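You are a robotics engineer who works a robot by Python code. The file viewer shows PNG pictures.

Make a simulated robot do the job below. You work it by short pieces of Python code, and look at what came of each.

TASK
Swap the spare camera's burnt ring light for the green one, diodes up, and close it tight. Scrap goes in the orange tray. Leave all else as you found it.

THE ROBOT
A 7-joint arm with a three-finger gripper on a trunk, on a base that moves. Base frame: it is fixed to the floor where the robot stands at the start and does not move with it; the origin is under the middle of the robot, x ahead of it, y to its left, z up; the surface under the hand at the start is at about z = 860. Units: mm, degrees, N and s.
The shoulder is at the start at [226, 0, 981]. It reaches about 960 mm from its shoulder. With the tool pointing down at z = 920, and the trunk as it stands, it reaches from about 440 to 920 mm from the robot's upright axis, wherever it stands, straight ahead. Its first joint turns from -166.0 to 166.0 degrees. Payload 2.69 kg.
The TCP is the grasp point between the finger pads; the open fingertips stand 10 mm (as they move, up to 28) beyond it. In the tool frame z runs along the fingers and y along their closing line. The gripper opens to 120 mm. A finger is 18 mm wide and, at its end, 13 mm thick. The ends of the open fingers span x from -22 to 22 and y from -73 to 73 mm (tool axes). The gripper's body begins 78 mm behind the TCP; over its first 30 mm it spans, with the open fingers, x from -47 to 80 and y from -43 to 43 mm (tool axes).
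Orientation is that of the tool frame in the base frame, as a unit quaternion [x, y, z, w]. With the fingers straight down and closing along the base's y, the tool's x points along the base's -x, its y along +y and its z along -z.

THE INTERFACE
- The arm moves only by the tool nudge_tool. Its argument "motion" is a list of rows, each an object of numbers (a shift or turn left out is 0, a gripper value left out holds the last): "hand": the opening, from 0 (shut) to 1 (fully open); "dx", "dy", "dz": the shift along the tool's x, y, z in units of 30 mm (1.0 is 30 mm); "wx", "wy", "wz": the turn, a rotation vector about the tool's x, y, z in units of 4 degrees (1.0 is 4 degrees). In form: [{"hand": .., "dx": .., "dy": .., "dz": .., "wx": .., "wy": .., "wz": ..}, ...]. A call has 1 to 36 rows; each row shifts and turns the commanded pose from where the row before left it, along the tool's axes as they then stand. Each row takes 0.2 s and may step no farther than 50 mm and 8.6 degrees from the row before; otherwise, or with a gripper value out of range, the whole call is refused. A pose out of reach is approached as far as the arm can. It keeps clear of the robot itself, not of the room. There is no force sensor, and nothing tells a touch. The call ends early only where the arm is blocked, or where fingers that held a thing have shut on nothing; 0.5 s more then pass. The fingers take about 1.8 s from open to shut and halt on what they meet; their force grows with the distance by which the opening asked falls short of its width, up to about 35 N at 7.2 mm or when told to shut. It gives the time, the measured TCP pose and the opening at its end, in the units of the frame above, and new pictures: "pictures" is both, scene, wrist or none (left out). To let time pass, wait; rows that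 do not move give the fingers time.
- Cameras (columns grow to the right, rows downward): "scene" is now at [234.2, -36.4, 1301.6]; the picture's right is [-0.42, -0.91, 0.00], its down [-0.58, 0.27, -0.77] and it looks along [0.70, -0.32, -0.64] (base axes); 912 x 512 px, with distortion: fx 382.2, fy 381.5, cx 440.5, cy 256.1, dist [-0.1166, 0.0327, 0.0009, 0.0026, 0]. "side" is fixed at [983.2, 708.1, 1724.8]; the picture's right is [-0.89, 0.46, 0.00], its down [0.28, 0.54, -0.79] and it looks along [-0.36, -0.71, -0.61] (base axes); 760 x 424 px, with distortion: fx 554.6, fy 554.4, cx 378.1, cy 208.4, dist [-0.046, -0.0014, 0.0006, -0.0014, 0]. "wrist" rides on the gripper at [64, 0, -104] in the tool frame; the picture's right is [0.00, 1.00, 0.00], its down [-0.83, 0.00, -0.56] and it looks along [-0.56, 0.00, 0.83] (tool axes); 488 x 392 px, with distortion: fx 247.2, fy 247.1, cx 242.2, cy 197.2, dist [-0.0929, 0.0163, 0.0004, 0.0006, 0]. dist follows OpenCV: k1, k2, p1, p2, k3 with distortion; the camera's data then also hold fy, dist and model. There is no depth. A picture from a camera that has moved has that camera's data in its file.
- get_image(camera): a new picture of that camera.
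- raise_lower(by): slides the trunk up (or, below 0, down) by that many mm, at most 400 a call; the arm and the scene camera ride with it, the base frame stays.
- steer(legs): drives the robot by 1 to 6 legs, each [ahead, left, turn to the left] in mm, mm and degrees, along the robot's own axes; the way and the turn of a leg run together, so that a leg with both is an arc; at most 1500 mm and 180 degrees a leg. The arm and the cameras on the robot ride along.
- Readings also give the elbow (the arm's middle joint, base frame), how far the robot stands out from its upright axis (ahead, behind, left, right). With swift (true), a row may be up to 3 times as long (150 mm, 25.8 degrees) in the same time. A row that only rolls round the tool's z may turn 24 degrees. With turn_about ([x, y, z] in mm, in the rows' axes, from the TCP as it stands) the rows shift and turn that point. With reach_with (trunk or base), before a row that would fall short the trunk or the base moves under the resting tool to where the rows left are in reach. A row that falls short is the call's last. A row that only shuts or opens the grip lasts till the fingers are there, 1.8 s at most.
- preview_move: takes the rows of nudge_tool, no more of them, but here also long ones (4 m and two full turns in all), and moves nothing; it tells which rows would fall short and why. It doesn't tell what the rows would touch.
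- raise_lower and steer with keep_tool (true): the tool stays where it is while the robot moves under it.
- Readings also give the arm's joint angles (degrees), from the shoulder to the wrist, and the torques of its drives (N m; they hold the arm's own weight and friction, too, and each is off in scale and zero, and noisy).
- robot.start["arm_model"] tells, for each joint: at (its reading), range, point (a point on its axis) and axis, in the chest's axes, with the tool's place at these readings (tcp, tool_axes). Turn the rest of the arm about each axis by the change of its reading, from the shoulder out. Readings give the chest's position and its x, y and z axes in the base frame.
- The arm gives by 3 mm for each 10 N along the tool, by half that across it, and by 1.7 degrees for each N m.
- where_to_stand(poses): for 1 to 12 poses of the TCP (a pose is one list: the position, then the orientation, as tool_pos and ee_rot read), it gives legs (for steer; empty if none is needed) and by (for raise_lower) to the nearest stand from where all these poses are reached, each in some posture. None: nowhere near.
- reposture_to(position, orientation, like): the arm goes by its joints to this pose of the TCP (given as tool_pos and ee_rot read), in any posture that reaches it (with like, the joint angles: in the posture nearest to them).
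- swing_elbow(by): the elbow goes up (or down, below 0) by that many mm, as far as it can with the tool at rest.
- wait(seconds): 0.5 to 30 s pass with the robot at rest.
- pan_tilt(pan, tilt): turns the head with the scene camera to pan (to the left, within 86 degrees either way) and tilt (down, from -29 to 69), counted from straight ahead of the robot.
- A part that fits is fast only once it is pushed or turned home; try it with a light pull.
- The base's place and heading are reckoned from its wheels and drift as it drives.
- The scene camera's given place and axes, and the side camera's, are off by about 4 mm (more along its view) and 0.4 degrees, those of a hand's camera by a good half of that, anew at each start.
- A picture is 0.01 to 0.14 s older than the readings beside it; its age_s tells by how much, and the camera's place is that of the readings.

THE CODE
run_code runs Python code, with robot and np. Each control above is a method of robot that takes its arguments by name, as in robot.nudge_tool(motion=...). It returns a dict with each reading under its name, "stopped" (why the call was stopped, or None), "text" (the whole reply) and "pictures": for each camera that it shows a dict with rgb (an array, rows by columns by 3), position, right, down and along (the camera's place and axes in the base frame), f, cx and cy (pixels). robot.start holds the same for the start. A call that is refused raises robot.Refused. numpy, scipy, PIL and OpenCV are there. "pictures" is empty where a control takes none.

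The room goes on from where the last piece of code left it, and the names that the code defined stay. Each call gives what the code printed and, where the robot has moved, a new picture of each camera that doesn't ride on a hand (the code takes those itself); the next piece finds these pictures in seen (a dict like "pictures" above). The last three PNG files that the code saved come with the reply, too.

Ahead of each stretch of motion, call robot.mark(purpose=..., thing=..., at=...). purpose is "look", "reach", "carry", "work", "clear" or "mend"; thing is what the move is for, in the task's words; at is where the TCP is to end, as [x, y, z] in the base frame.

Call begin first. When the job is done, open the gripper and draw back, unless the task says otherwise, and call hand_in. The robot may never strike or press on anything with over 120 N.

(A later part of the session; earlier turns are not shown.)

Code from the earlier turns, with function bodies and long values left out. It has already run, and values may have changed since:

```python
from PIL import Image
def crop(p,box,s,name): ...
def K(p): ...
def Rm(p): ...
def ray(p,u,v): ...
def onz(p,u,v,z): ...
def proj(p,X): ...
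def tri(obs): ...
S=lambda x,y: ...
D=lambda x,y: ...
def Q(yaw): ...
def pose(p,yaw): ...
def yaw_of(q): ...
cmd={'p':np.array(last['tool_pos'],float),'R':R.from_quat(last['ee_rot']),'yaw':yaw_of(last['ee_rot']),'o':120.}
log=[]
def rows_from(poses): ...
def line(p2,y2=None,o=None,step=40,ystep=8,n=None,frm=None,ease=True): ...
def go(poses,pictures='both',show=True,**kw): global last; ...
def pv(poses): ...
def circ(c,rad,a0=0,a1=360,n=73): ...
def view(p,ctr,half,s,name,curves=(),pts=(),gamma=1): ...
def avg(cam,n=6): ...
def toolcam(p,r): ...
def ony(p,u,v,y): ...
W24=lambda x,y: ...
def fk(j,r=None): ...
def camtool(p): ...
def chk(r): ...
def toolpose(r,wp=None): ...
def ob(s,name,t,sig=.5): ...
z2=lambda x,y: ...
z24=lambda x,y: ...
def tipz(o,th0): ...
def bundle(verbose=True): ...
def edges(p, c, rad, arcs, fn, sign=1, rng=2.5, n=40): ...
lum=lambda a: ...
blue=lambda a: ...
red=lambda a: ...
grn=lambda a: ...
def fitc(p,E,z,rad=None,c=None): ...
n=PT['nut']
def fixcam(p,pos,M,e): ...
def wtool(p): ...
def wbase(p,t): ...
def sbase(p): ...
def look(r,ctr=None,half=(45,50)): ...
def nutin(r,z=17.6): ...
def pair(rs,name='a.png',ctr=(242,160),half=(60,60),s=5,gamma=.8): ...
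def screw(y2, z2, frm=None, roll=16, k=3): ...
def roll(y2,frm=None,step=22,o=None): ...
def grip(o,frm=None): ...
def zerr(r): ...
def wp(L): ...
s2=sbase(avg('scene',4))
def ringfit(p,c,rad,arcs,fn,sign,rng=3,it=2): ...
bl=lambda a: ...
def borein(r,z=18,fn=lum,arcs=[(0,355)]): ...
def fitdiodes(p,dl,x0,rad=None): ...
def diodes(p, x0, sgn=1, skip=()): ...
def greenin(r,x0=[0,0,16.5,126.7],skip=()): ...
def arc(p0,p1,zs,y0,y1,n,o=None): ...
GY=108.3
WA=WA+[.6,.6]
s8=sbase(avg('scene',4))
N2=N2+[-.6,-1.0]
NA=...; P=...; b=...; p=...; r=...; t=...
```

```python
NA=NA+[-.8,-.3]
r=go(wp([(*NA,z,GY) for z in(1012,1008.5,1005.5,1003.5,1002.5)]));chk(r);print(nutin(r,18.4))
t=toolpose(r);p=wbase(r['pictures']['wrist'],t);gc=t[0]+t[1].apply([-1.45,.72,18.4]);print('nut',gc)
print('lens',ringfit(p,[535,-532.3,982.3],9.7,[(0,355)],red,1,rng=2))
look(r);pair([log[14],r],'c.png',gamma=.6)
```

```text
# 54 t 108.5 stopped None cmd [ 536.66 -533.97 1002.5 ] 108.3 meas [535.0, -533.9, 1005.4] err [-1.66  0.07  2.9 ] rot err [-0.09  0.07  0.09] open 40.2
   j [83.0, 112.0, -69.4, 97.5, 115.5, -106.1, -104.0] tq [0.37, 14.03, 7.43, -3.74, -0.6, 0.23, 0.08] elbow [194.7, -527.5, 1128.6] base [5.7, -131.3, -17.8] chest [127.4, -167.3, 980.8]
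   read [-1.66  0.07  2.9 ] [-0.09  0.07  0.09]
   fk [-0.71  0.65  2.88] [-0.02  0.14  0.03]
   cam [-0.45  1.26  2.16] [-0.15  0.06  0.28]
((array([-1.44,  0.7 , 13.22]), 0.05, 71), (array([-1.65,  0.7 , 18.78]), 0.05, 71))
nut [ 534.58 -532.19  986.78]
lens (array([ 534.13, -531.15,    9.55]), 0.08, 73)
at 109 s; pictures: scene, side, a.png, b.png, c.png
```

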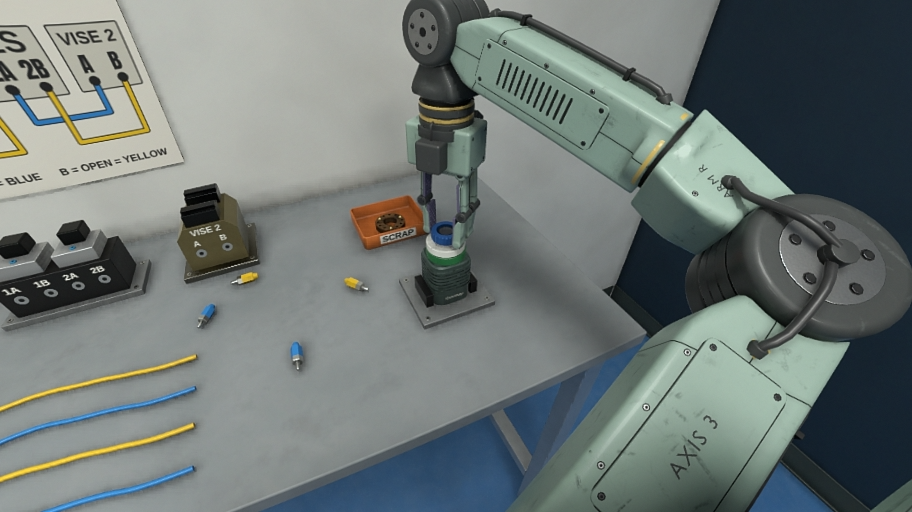

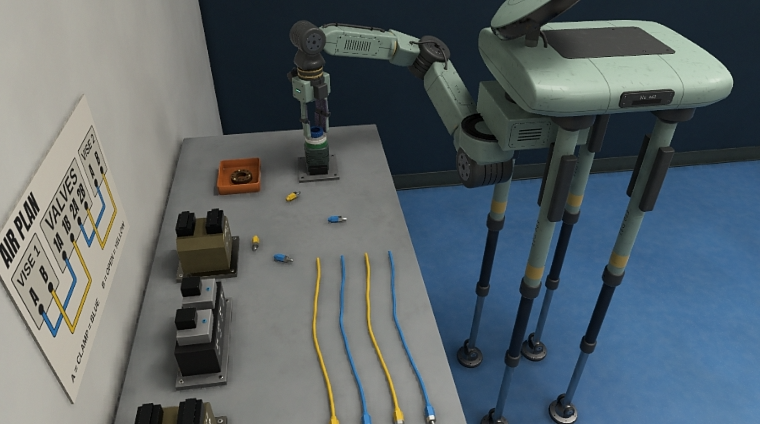

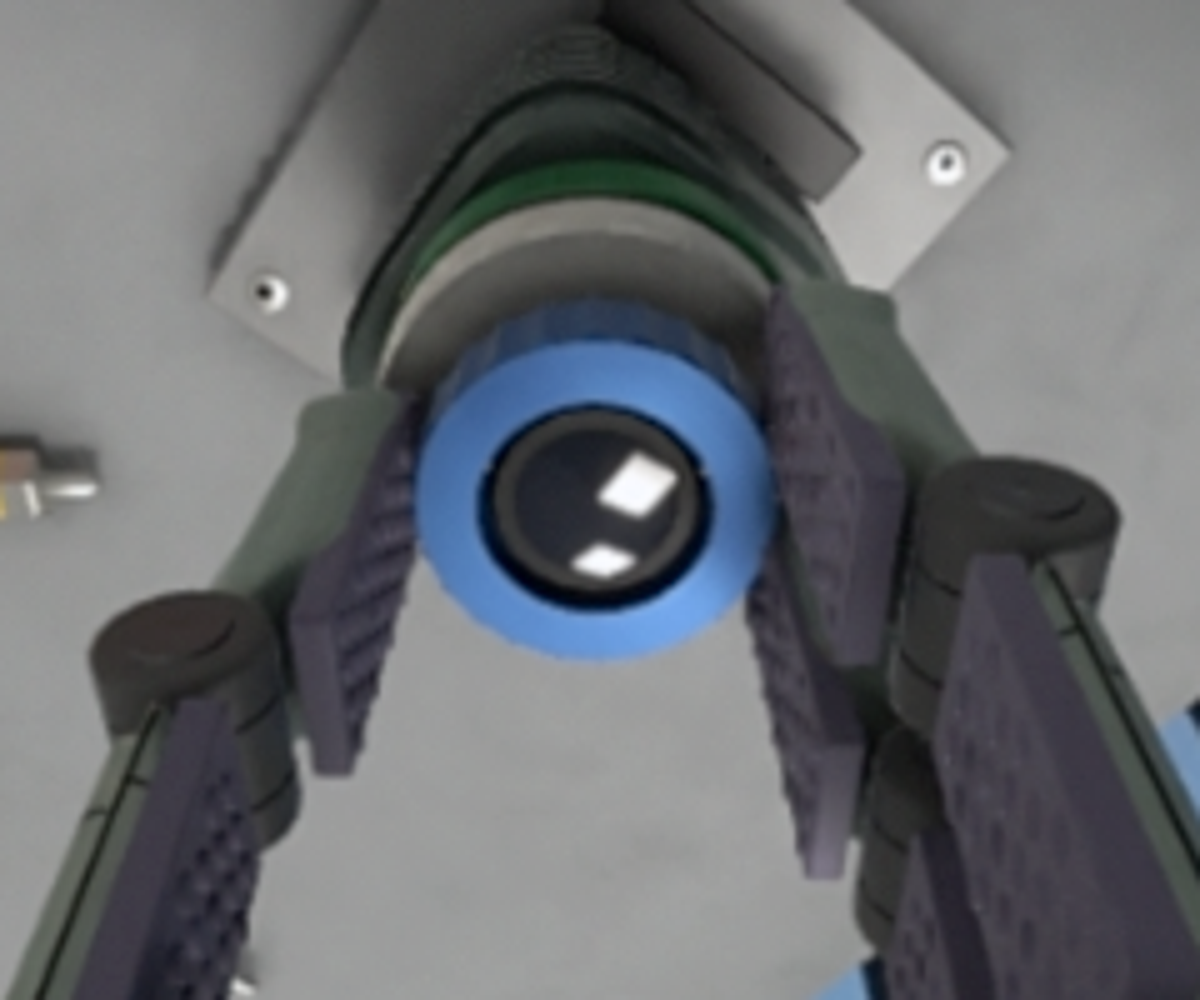

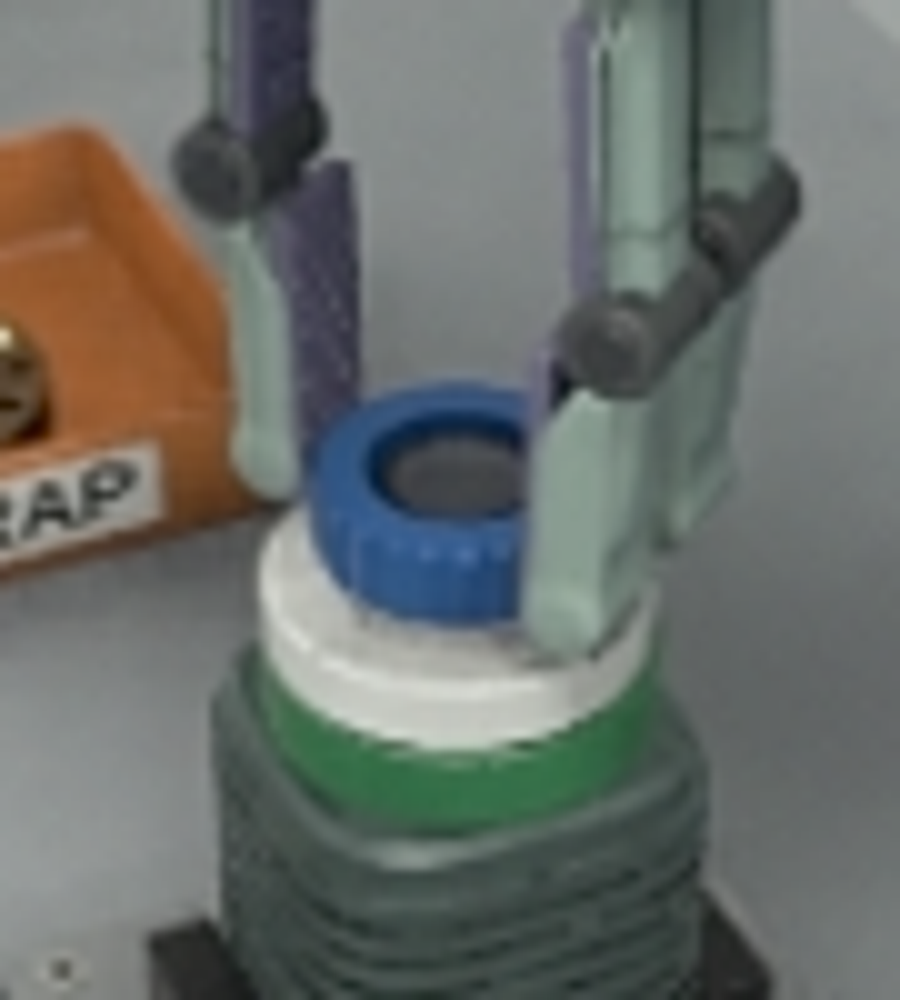

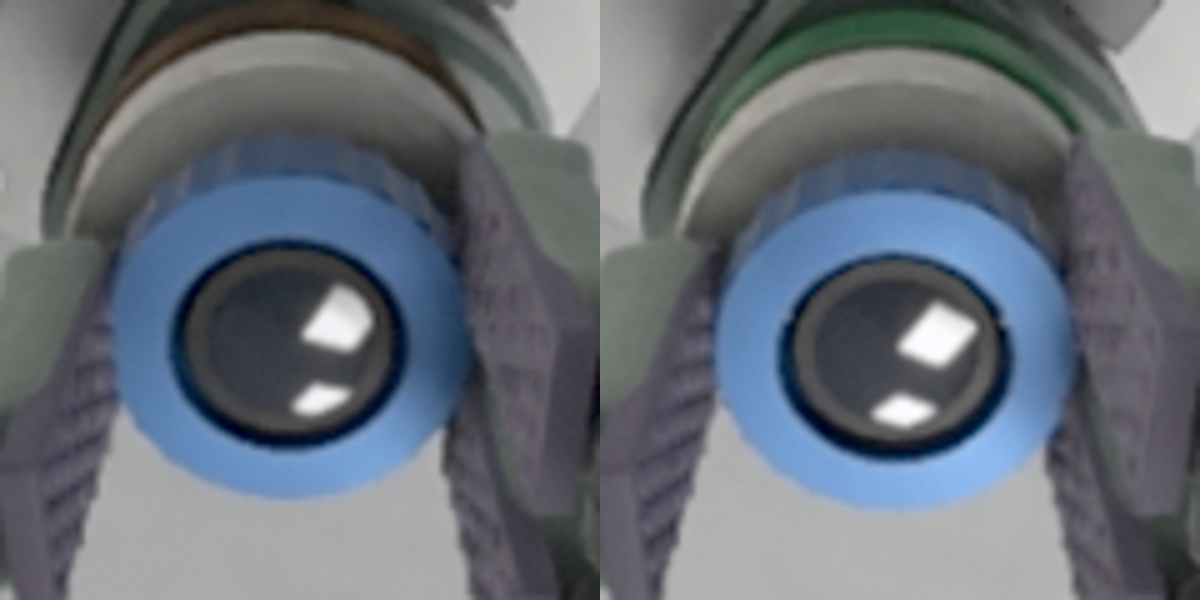

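```python
robot.mark(purpose='work',thing="screw the spare camera's blue lock nut tight",at=[535.7,-532.2,999])
ecc=np.array([-1.45,.72,0]);c0=NA+Q(GY).apply(ecc)[:2];AX=np.array([535.7,-532.2])
P=[]
for i in range(1,32):
    s=i/31;y=GY+(-152-GY)*s;c=c0+(AX-c0)*min(1,3*s)
    P.append((np.r_[c-Q(y).apply(ecc)[:2],1002.5-1.08*s],y,None))
pv(P);r=go(P);chk(r);print(nutin(r,18.4));ra=r
if r['stopped'] is None:
    r=go(line(cmd['p']+[0,0,4.5],n=2));chk(r)
look(r);pair([ra,r],'c.png',gamma=.6)
```

```text
every row is in reach
# 55 t 115.1 stopped None cmd [ 536.64 -530.88 1001.42] -152.0 meas [536.6, -530.5, 1004.4] err [-0.04  0.38  2.98] rot err [-0.11 -0.03 -0.46] open 40.2
   j [83.7, 113.0, -69.9, 98.3, 116.4, -104.7, 156.9] tq [0.83, 14.48, 7.91, -2.06, 0.67, -0.82, 0.09] elbow [190.3, -524.1, 1132.3] base [5.7, -131.4, -17.8] chest [129.1, -167.4, 979.8]
   read [-0.04  0.38  2.98] [-0.11 -0.03 -0.46]
   fk [0.9  0.64 2.35] [-0.14 -0.18 -0.52]
   cam [-0.44  0.42  2.91] [-0.08 -0.21 -0.34]
((array([-1.45,  0.72, 13.27]), 0.04, 71), (array([-1.4 ,  0.72, 18.31]), 0.04, 71))
# 56 t 115.6 stopped None cmd [ 536.64 -530.88 1005.92] -152.0 meas [536.6, -530.6, 1004.4] err [-0.04  0.28 -1.52] rot err [ 0.    0.   -0.46] open 40.2
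   j [83.7, 113.0, -69.9, 98.2, 116.5, -104.9, 156.8] tq [0.39, 17.13, 11.91, -5.09, -0.06, -0.34, -0.01] elbow [190.3, -524.1, 1132.3] base [5.6, -131.3, -17.8] chest [129.2, -167.4, 979.5]
   read [-0.04  0.28 -1.52] [ 0.    0.   -0.46]
   fk [ 0.25  0.5  -2.44] [-0.02  0.   -0.48]
   cam [-0.36  0.29 -1.54] [ 0.   -0.12 -0.25]
at 116 s; pictures: scene, side, a.png, b.png, c.png
```

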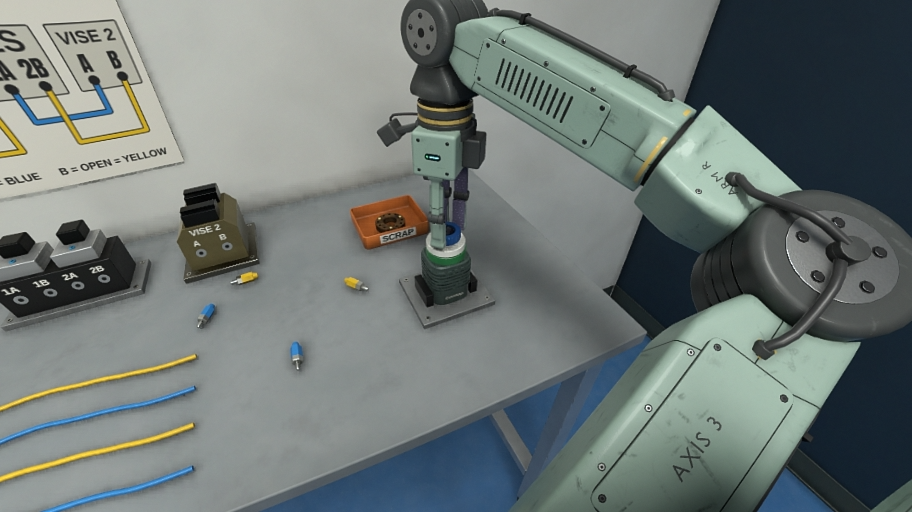

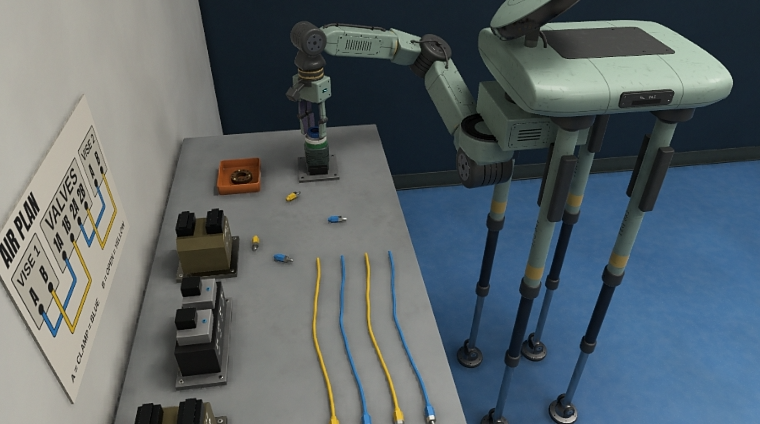

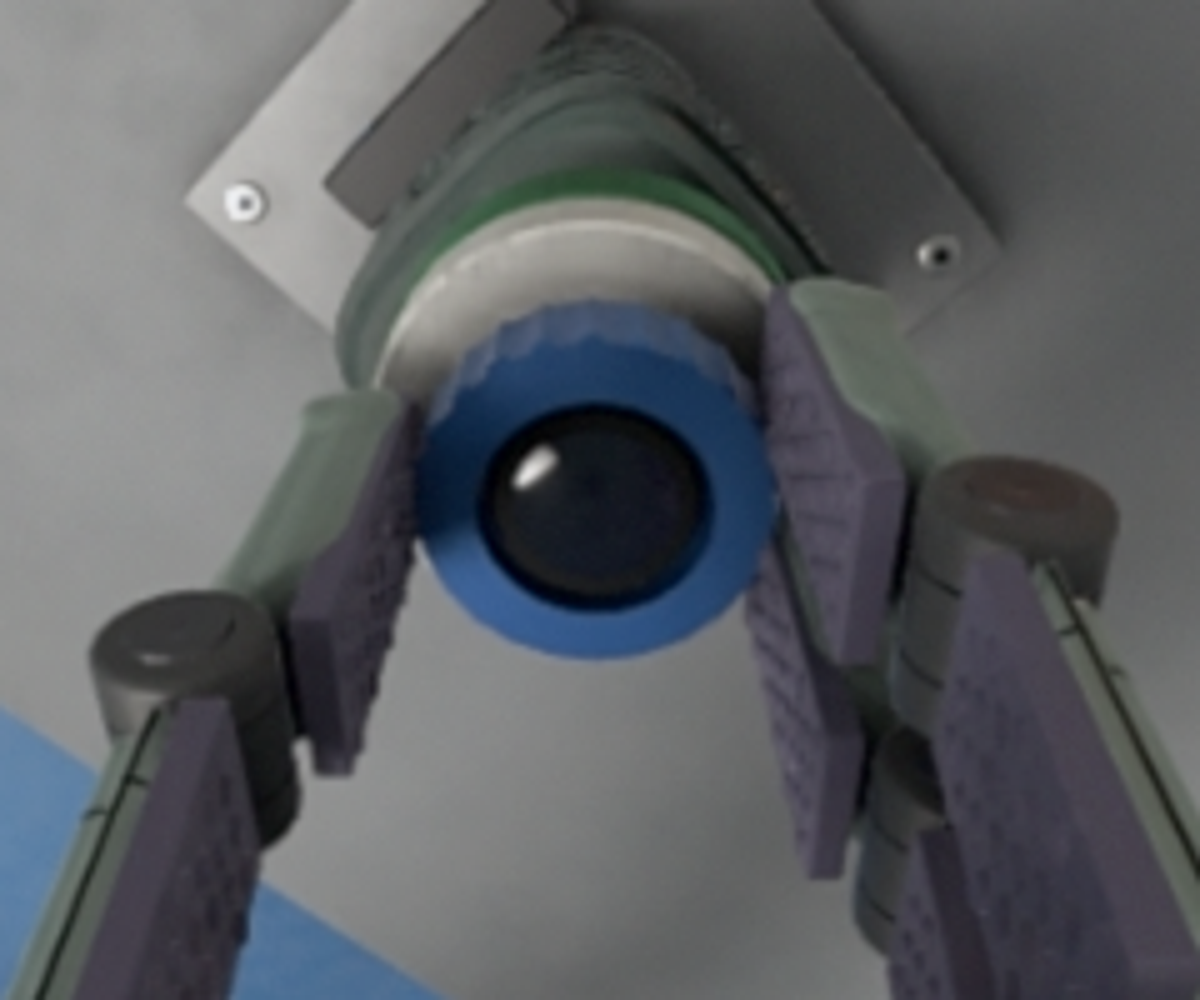

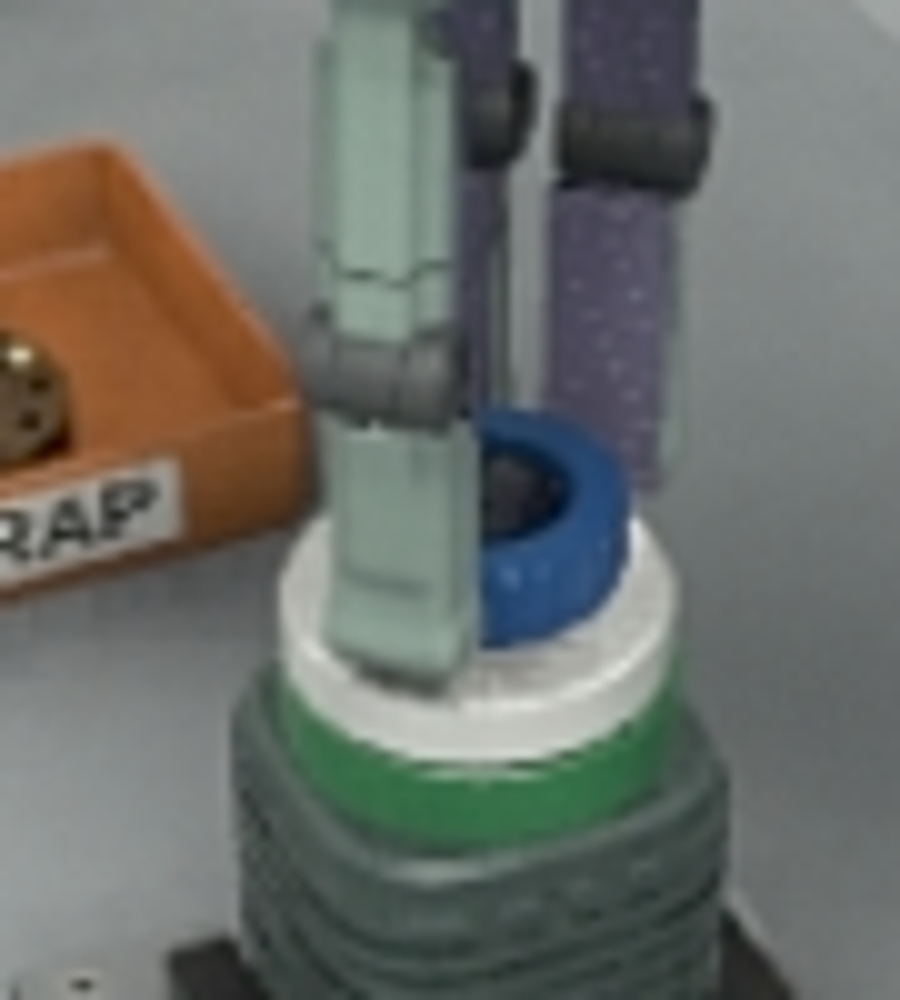

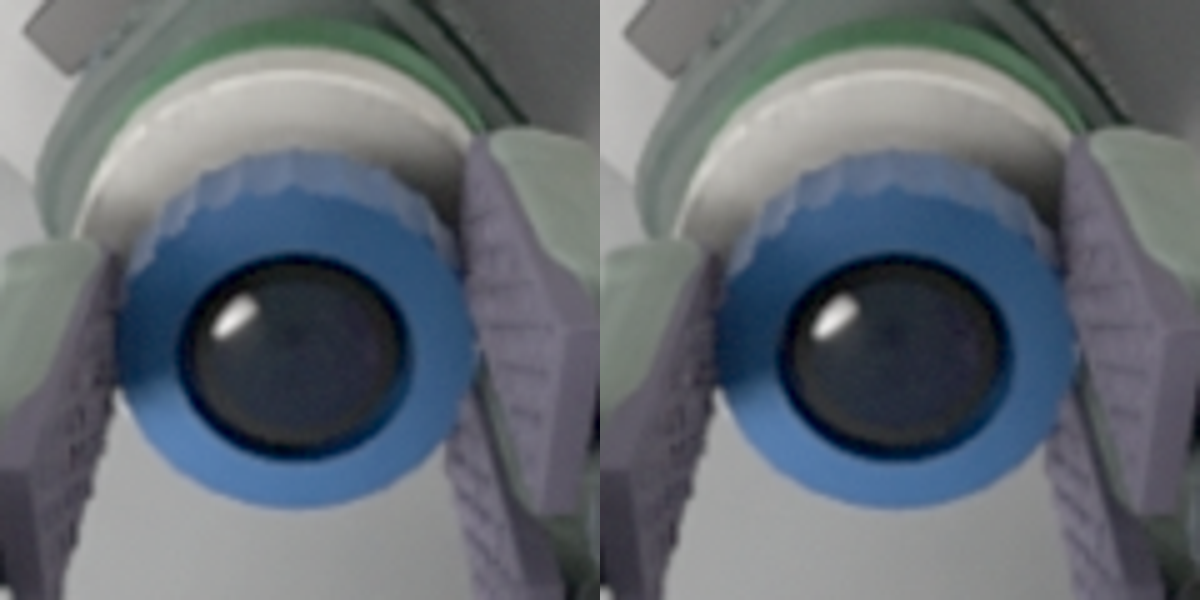

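```python
AX=np.array([535.6,-531.9]);z=1002.3
for k in range(2):
    P=line(np.r_[cmd['p'][:2],1003.3],n=1) if k==0 else []
    P+=grip(54,P[-1] if P else None)
    if k==0: P+=wp([(*AX,z,-144)])
    P+=roll(172,P[-1])
    r=go(P);chk(r);print(nutin(r))
    if r['stopped'] or abs(yaw_of(r['ee_rot'])-172)>2: break
    P=grip(28);z-=1.35;P+=screw(-152,z-.3,P[-1],k=6)
    r=go(P);chk(r);print(nutin(r))
    if r['stopped'] or abs(r['joint torques'][6])>.3: break
look(r);pair([log[2],r],'c.png',gamma=.6)
```

```text
# 57 t 120.1 stopped None cmd [ 535.6 -531.9 1002.3] 172.0 meas [533.6, -531.9, 1005.2] err [-2.   0.   2.9] rot err [-0.08  0.47 -0.15] open 54.1
   j [81.3, 107.7, -65.7, 97.9, 112.2, -110.7, -165.2] tq [0.68, 15.44, 9.5, -2.95, -0.14, 0.02, 0.12] elbow [200.2, -536.0, 1104.5] base [5.7, -131.4, -17.8] chest [127.5, -167.6, 980.0]
   read [-2.   0.   2.9] [-0.08  0.47 -0.15]
   fk [-1.96 -0.01  2.82] [-0.08  0.42 -0.19]
   cam [-1.71  0.02  1.6 ] [-0.14  0.29  0.12]
((array([ 1.45, -0.12, 13.06]), 0.04, 71), (array([ 0.47, -0.14, 19.49]), 0.04, 71))
# 58 t 125.9 stopped None cmd [ 535.6  -531.9  1000.65] -152.0 meas [533.8, -533.3, 1003.1] err [-1.8  -1.4   2.45] rot err [ 0.06  0.25 -0.34] open 40.3
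   j [84.1, 113.6, -70.5, 98.2, 117.0, -104.4, 156.2] tq [0.3, 15.3, 9.25, -3.74, -0.15, 0.06, 0.05] elbow [187.6, -523.4, 1134.3] base [5.7, -131.3, -17.8] chest [127.6, -167.5, 980.3]
   read [-1.8  -1.4   2.45] [ 0.06  0.25 -0.34]
   fk [-1.82  0.34  3.08] [ 0.    0.18 -0.39]
   cam [-1.99 -0.22  2.35] [ 0.09  0.05 -0.17]
((array([ 1.23,  0.84, 13.11]), 0.05, 71), (array([ 0.49,  0.83, 19.03]), 0.05, 71))
# 59 t 130.2 stopped None cmd [ 535.6  -531.9  1000.65] 172.0 meas [533.9, -531.0, 1002.2] err [-1.7   0.9   1.55] rot err [-0.12 -0.11 -0.49] open 54.2
   j [81.7, 107.6, -65.8, 98.6, 112.2, -109.9, -164.8] tq [0.03, 15.38, 9.66, -3.11, -0.17, -0.13, 0.02] elbow [200.4, -537.6, 1102.7] base [5.7, -131.3, -17.8] chest [127.5, -167.6, 980.5]
   read [-1.7   0.9   1.55] [-0.12 -0.11 -0.49]
   fk [-1.64  1.11  2.46] [-0.13 -0.06 -0.41]
   cam [-2.14  0.49  1.61] [-0.12 -0.11 -0.18]
((array([ 1.38,  0.89, 13.12]), 0.04, 71), (array([ 0.68,  0.89, 18.93]), 0.05, 71))
# 60 t 136.1 stopped None cmd [ 535.6 -531.9  999.3] -152.0 meas [534.1, -532.1, 1000.4] err [-1.5 -0.2  1.1] rot err [-0.08  0.33 -0.46] open 39.8
   j [83.7, 112.3, -70.0, 98.5, 115.9, -105.2, 157.0] tq [-1.33, 15.63, 9.61, -3.73, 0.3, 0.47, 0.09] elbow [188.9, -526.7, 1129.4] base [5.7, -131.3, -17.8] chest [128.0, -167.8, 981.5]
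   read [-1.5 -0.2  1.1] [-0.08  0.33 -0.46]
   fk [-1.47 -0.43  1.93] [-0.    0.3  -0.62]
   cam [-2.88 -0.83  2.45] [ 0.    0.25 -0.21]
((array([ 1.68,  0.6 , 13.2 ]), 0.06, 71), (array([ 1.39,  0.6 , 18.17]), 0.06, 71))
at 136 s; pictures: scene, side, a.png, b.png, c.png
```

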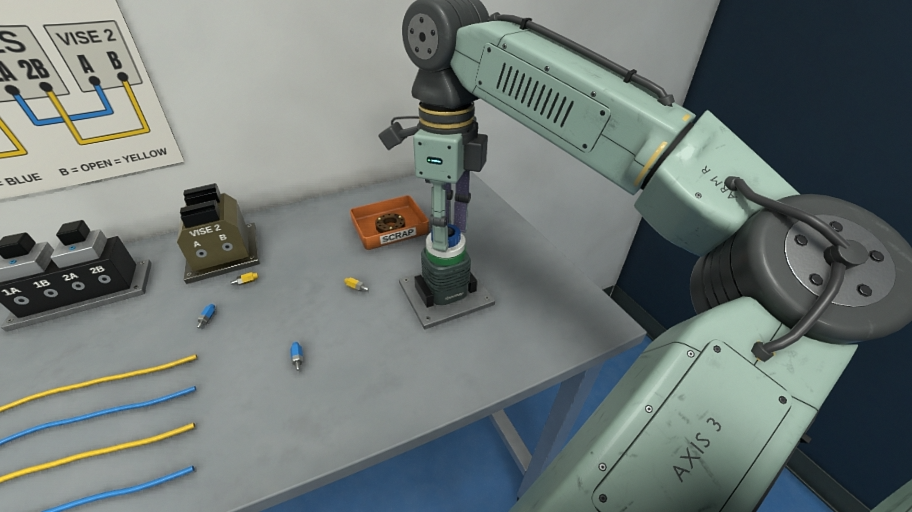

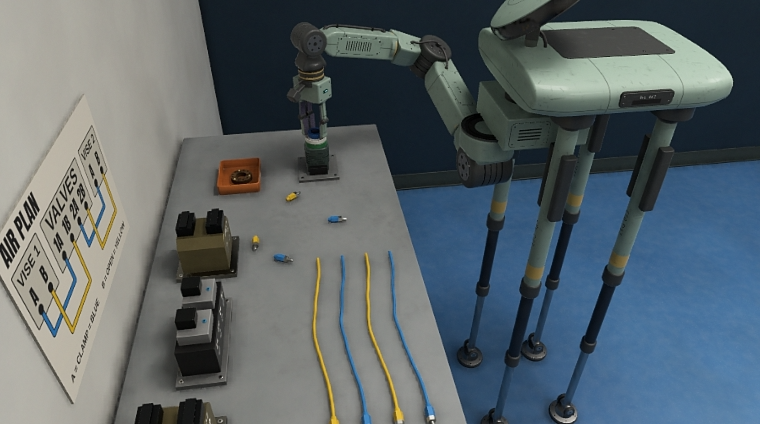

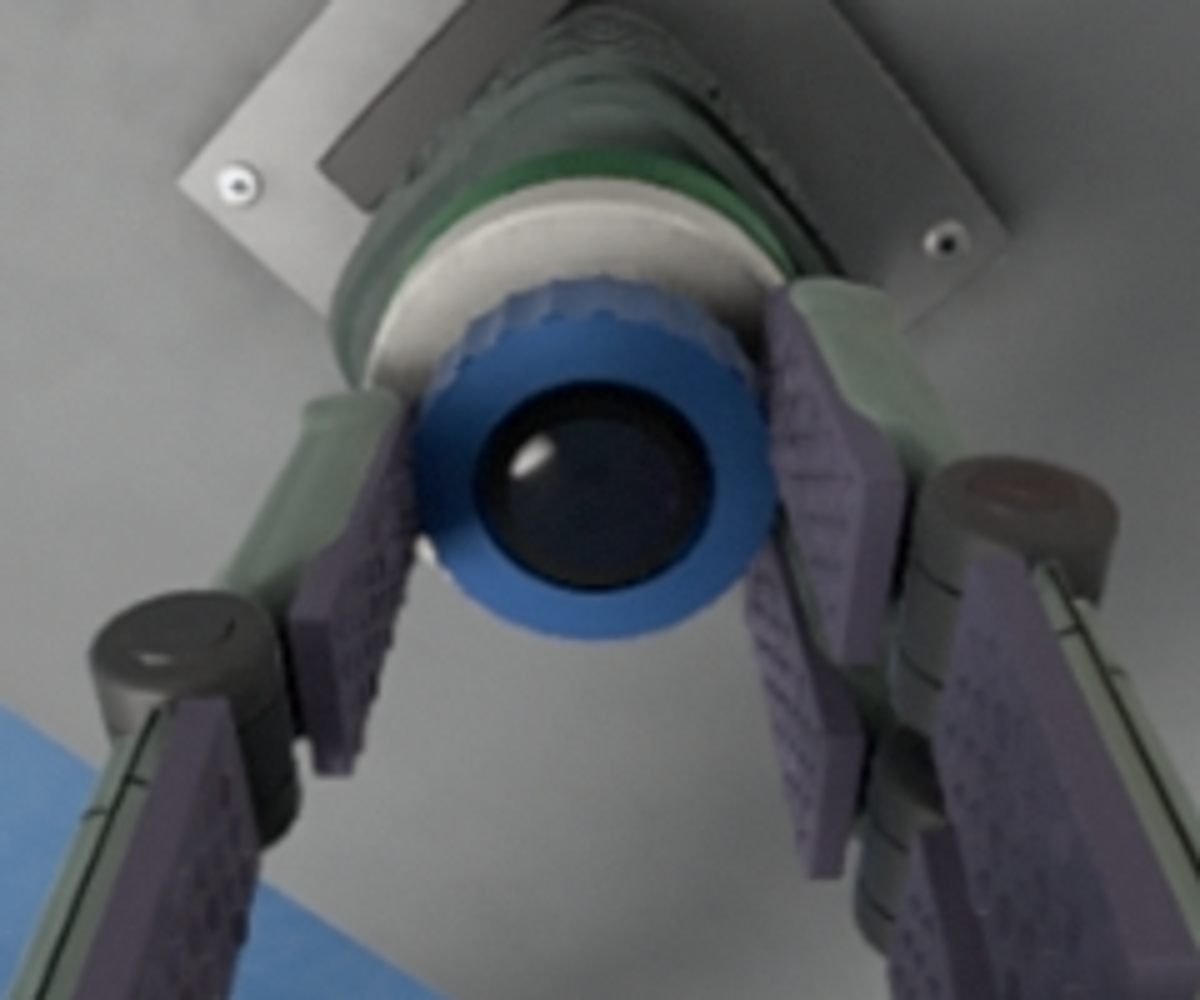

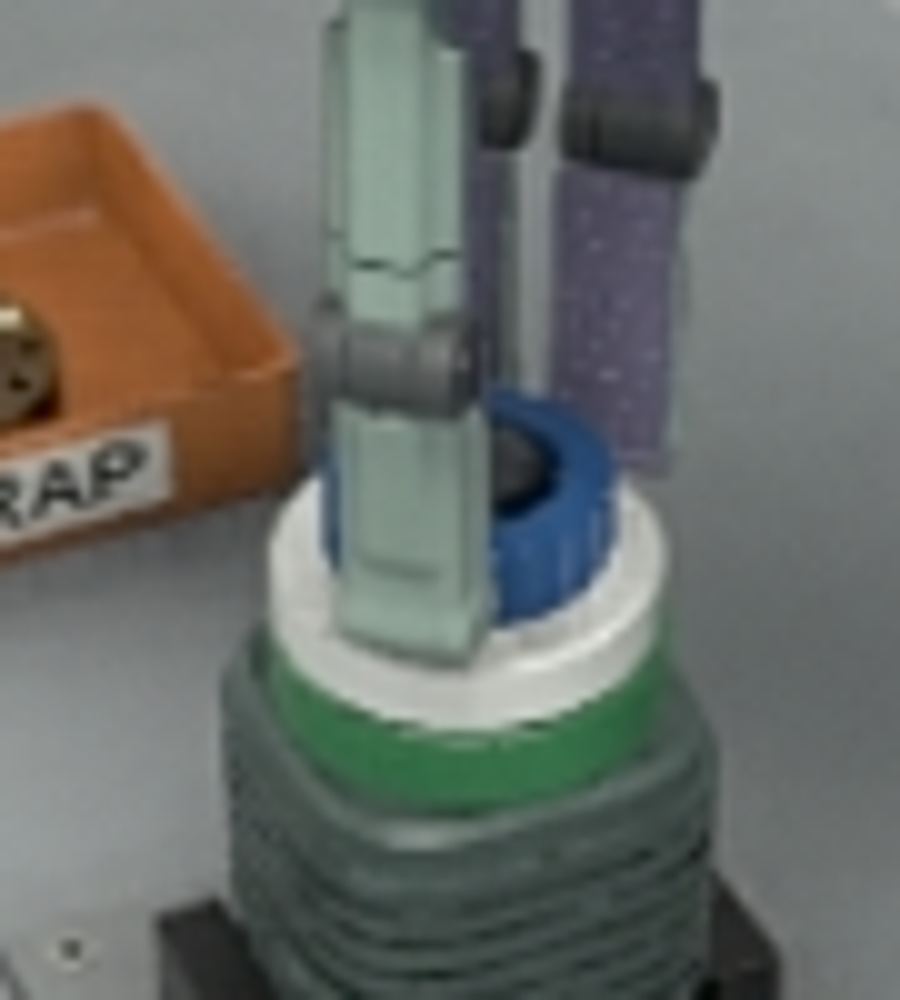

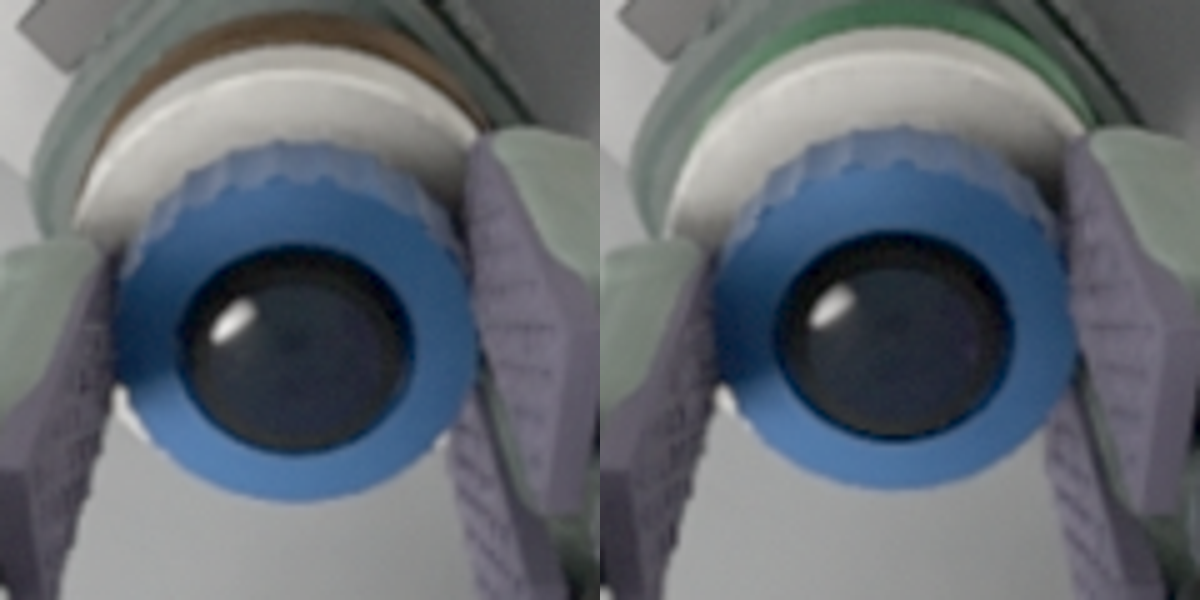

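```python
def knurl(r,z=17.6):
    p=wtool(r['pictures']['wrist']);x=nutin(r,z)[0][0]
    E=edges(p,[x[0],x[1],z+12.5],20.4,[(-45,45)],red,n=720,rng=2)
    X=np.array([onz(p,u,v,z+12.5) for u,v in E])[:,:2]-x[:2];a=np.arctan2(X[:,1],X[:,0]);rr=np.hypot(*X.T)
    A=np.c_[np.cos(24*a),np.sin(24*a),np.ones(len(a)),a,a*a];c=np.linalg.lstsq(A,rr,rcond=None)[0]
    return round(np.degrees(np.arctan2(c[1],c[0]))/24,1),round(np.hypot(*c[:2]),2)
print([(i,knurl(log[i])) for i in(2,3,4,5,11,12,54,55,57,58,59,60)])
AX=np.array([536.4,-532.3])
P=grip(54);P+=wp([(*AX,998.5,-144)]);P+=roll(125,P[-1])
r=go(P);chk(r);print(nutin(r),knurl(r))
P=grip(26);P+=screw(5,998.1,P[-1],k=6)
r=go(P);chk(r);print(nutin(r),knurl(r))
look(r);pair([log[4],r],'c.png',gamma=.6)
```

```text
[(2, (np.float64(-7.2), np.float64(0.22))), (3, (np.float64(-6.7), np.float64(0.15))), (4, (np.float64(-6.6), np.float64(0.12))), (5, (np.float64(4.4), np.float64(0.16))), (11, (np.float64(6.3), np.float64(0.14))), (12, (np.float64(-0.9), np.float64(0.16))), (54, (np.float64(3.5), np.float64(0.22))), (55, (np.float64(-2.7), np.float64(0.09))), (57, (np.float64(3.0), np.float64(0.21))), (58, (np.float64(6.8), np.float64(0.12))), (59, (np.float64(-1.9), np.float64(0.11))), (60, (np.float64(2.1), np.float64(0.18)))]
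# 61 t 140.1 stopped None cmd [ 536.4 -532.3  998.5] 125.0 meas [536.7, -531.8, 999.8] err [0.3 0.5 1.3] rot err [-0.2   0.11 -0.44] open 54.1
   j [82.7, 110.2, -68.3, 98.5, 113.9, -107.1, -119.2] tq [-0.04, 15.29, 9.11, -3.48, -0.08, -0.08, 0.11] elbow [194.2, -529.5, 1117.7] base [5.7, -131.3, -17.8] chest [126.6, -168.0, 981.3]
   read [0.3 0.5 1.3] [-0.2   0.11 -0.44]
   fk [-2.03 -0.59  2.85] [-0.33  0.08 -0.36]
   cam [-1.44 -0.3   1.98] [-0.34 -0.02 -0.16]
((array([-0.68,  0.08, 13.26]), 0.05, 71), (array([-0.69,  0.08, 17.62]), 0.05, 71)) (np.float64(0.6), np.float64(0.18))
# 62 t 143.2 stopped None cmd [ 536.4 -532.3  998.1] 5.0 meas [534.7, -532.4, 999.7] err [-1.7 -0.1  1.6] rot err [ 0.22  0.24 -0.41] open 38.8
   j [83.9, 112.9, -70.6, 98.4, 116.5, -104.5, -0.5] tq [-2.09, 15.6, 9.65, -4.02, -0.03, 1.09, 0.12] elbow [188.5, -526.8, 1133.7] base [5.7, -131.3, -17.8] chest [126.2, -167.8, 981.6]
   read [-1.7 -0.1  1.6] [ 0.22  0.24 -0.41]
   fk [-3.58 -0.08  2.78] [ 0.17  0.26 -0.48]
   cam [-2.15 -0.81  1.5 ] [ 0.16  0.29 -0.17]
((array([-1.05, -0.07, 13.38]), 0.05, 71), (array([-0.48, -0.06, 16.55]), 0.05, 71)) (np.float64(0.6), np.float64(0.19))
at 143 s; pictures: scene, side, a.png, b.png, c.png
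```

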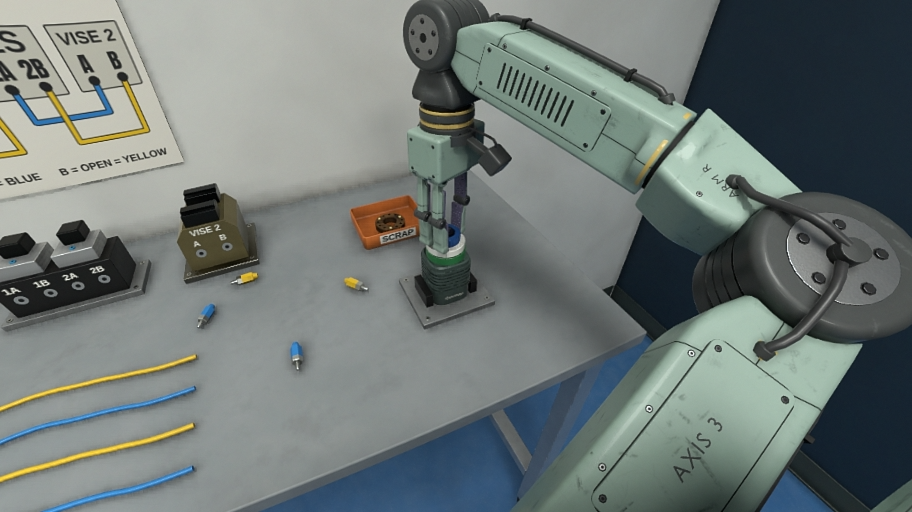

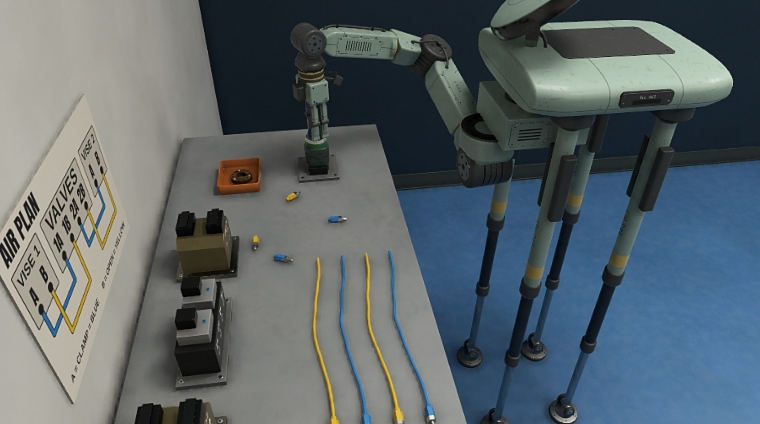

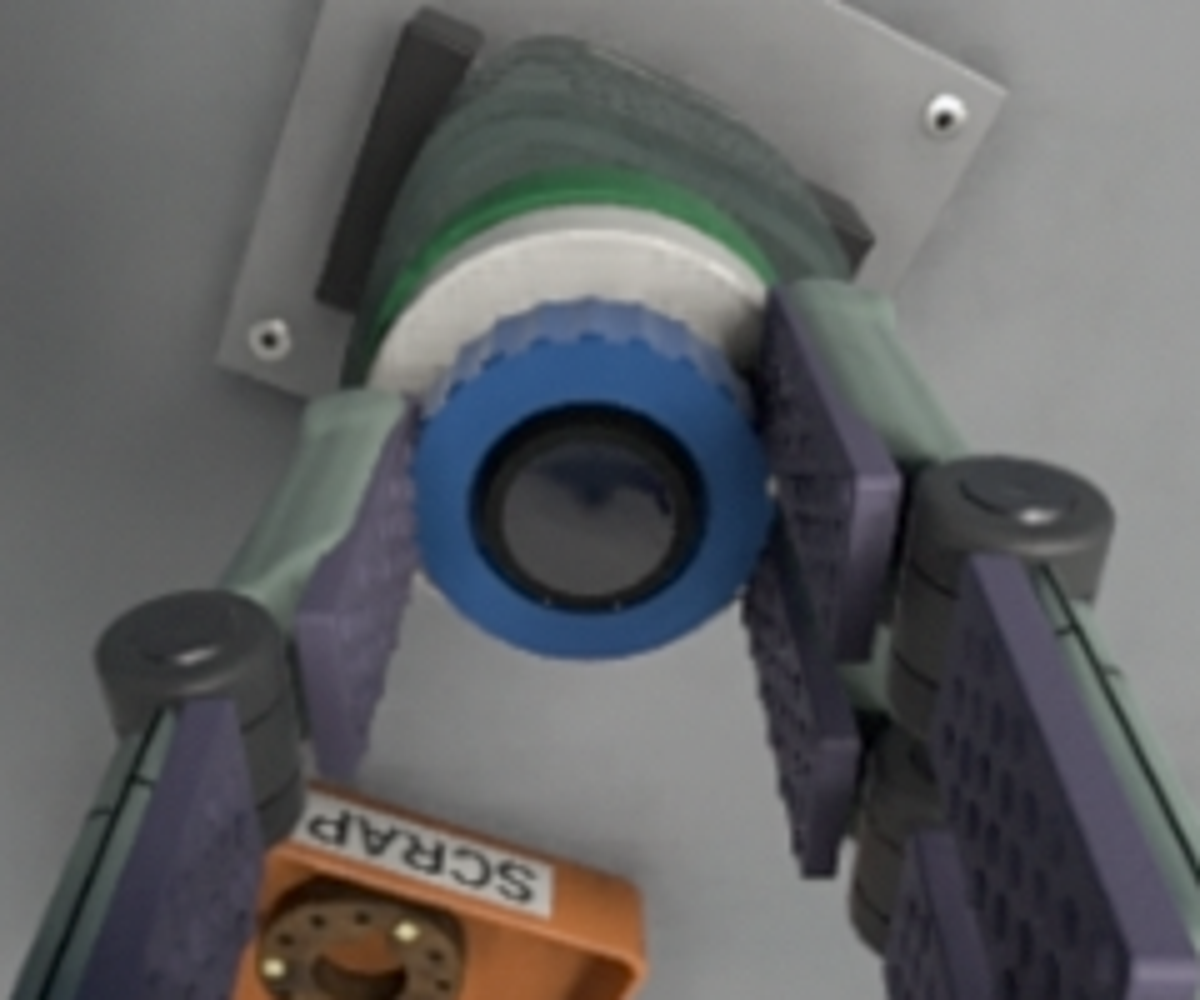

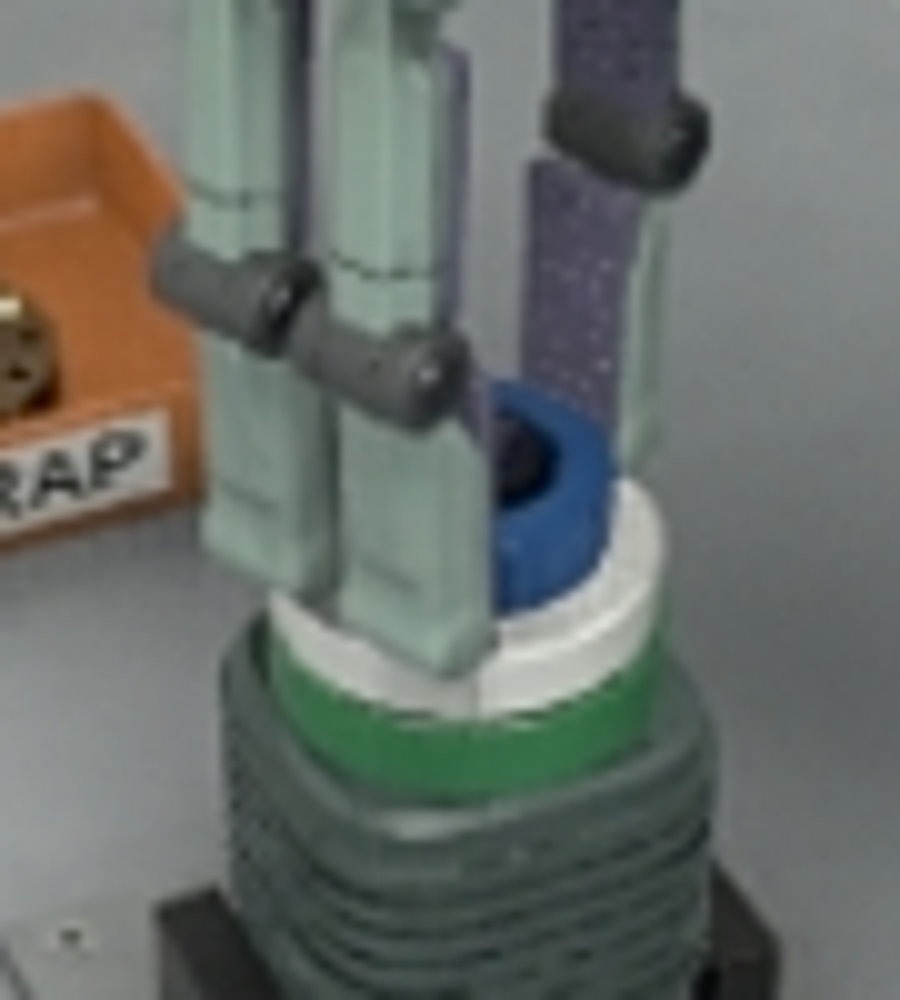

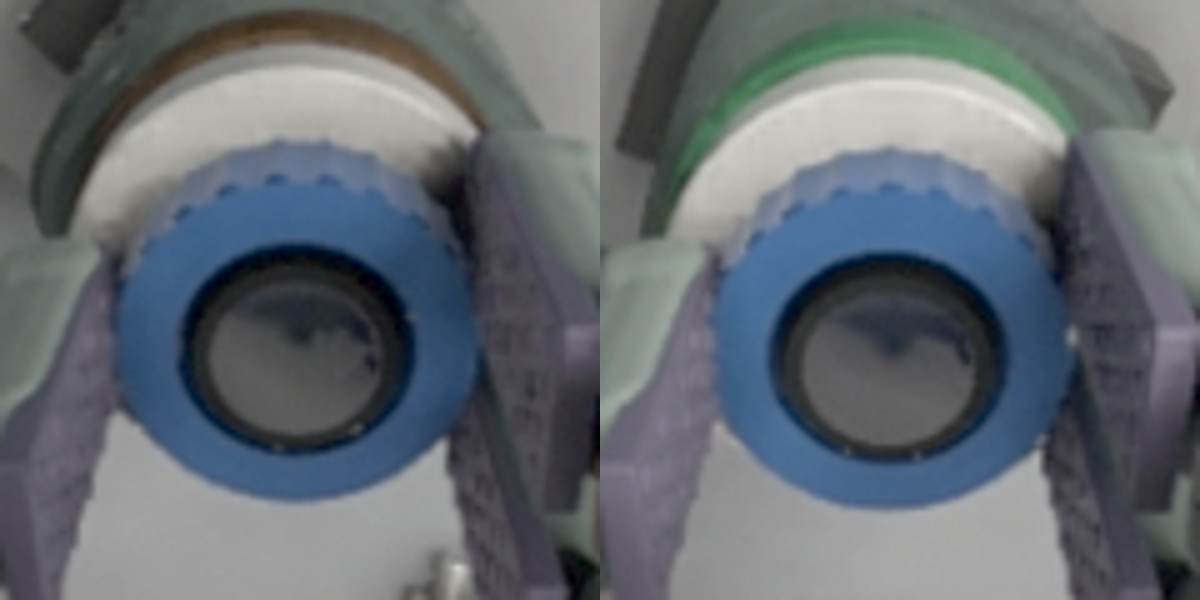

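```python
for k in range(6):
    r=go(line([535.8,-532.5,998.0],cmd['yaw']-20,n=3,ease=False));print('   knurl',knurl(r))
    if r['stopped'] or abs(r['joint torques'][6]-.08)>.2: break
look(r);pair([log[-2],r],'c.png',gamma=.6)
```

```text
# 63 t 144.1 stopped None cmd [ 535.8 -532.5  998. ] -15.0 meas [534.7, -532.1, 999.6] err [-1.1  0.4  1.6] rot err [ 0.24  0.08 -0.63] open 38.8
   j [83.8, 112.4, -70.2, 98.5, 116.2, -104.8, 19.8] tq [0.2, 16.31, 10.03, -4.4, -0.35, 0.75, 0.05] elbow [189.0, -528.7, 1128.9] base [5.7, -131.3, -17.8] chest [126.5, -167.8, 981.5]
   knurl (np.float64(0.7), np.float64(0.19))
# 64 t 145.0 stopped None cmd [ 535.8 -532.5  998. ] -35.0 meas [534.6, -531.7, 998.0] err [-1.2  0.8  0. ] rot err [ 0.18  0.18 -0.28] open 38.8
   j [83.8, 112.3, -70.0, 98.5, 116.1, -105.0, 39.7] tq [-0.49, 16.08, 9.89, -5.11, -0.39, 0.65, 0.12] elbow [189.7, -526.3, 1128.2] base [5.7, -131.3, -17.8] chest [126.5, -168.0, 981.2]
   knurl (np.float64(0.8), np.float64(0.19))
# 65 t 145.9 stopped None cmd [ 535.8 -532.5  998. ] -55.0 meas [534.9, -531.4, 998.0] err [-0.9  1.1  0. ] rot err [0.26 0.25 0.08] open 38.8
   j [84.1, 113.1, -70.7, 98.6, 116.8, -104.1, 58.9] tq [0.12, 16.51, 9.95, -5.01, -0.56, 0.78, 0.58] elbow [188.9, -523.0, 1133.2] base [5.7, -131.3, -17.8] chest [126.5, -167.9, 981.6]
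   knurl (np.float64(0.6), np.float64(0.21))
at 146 s; pictures: scene, side, a.png, b.png, c.png
```

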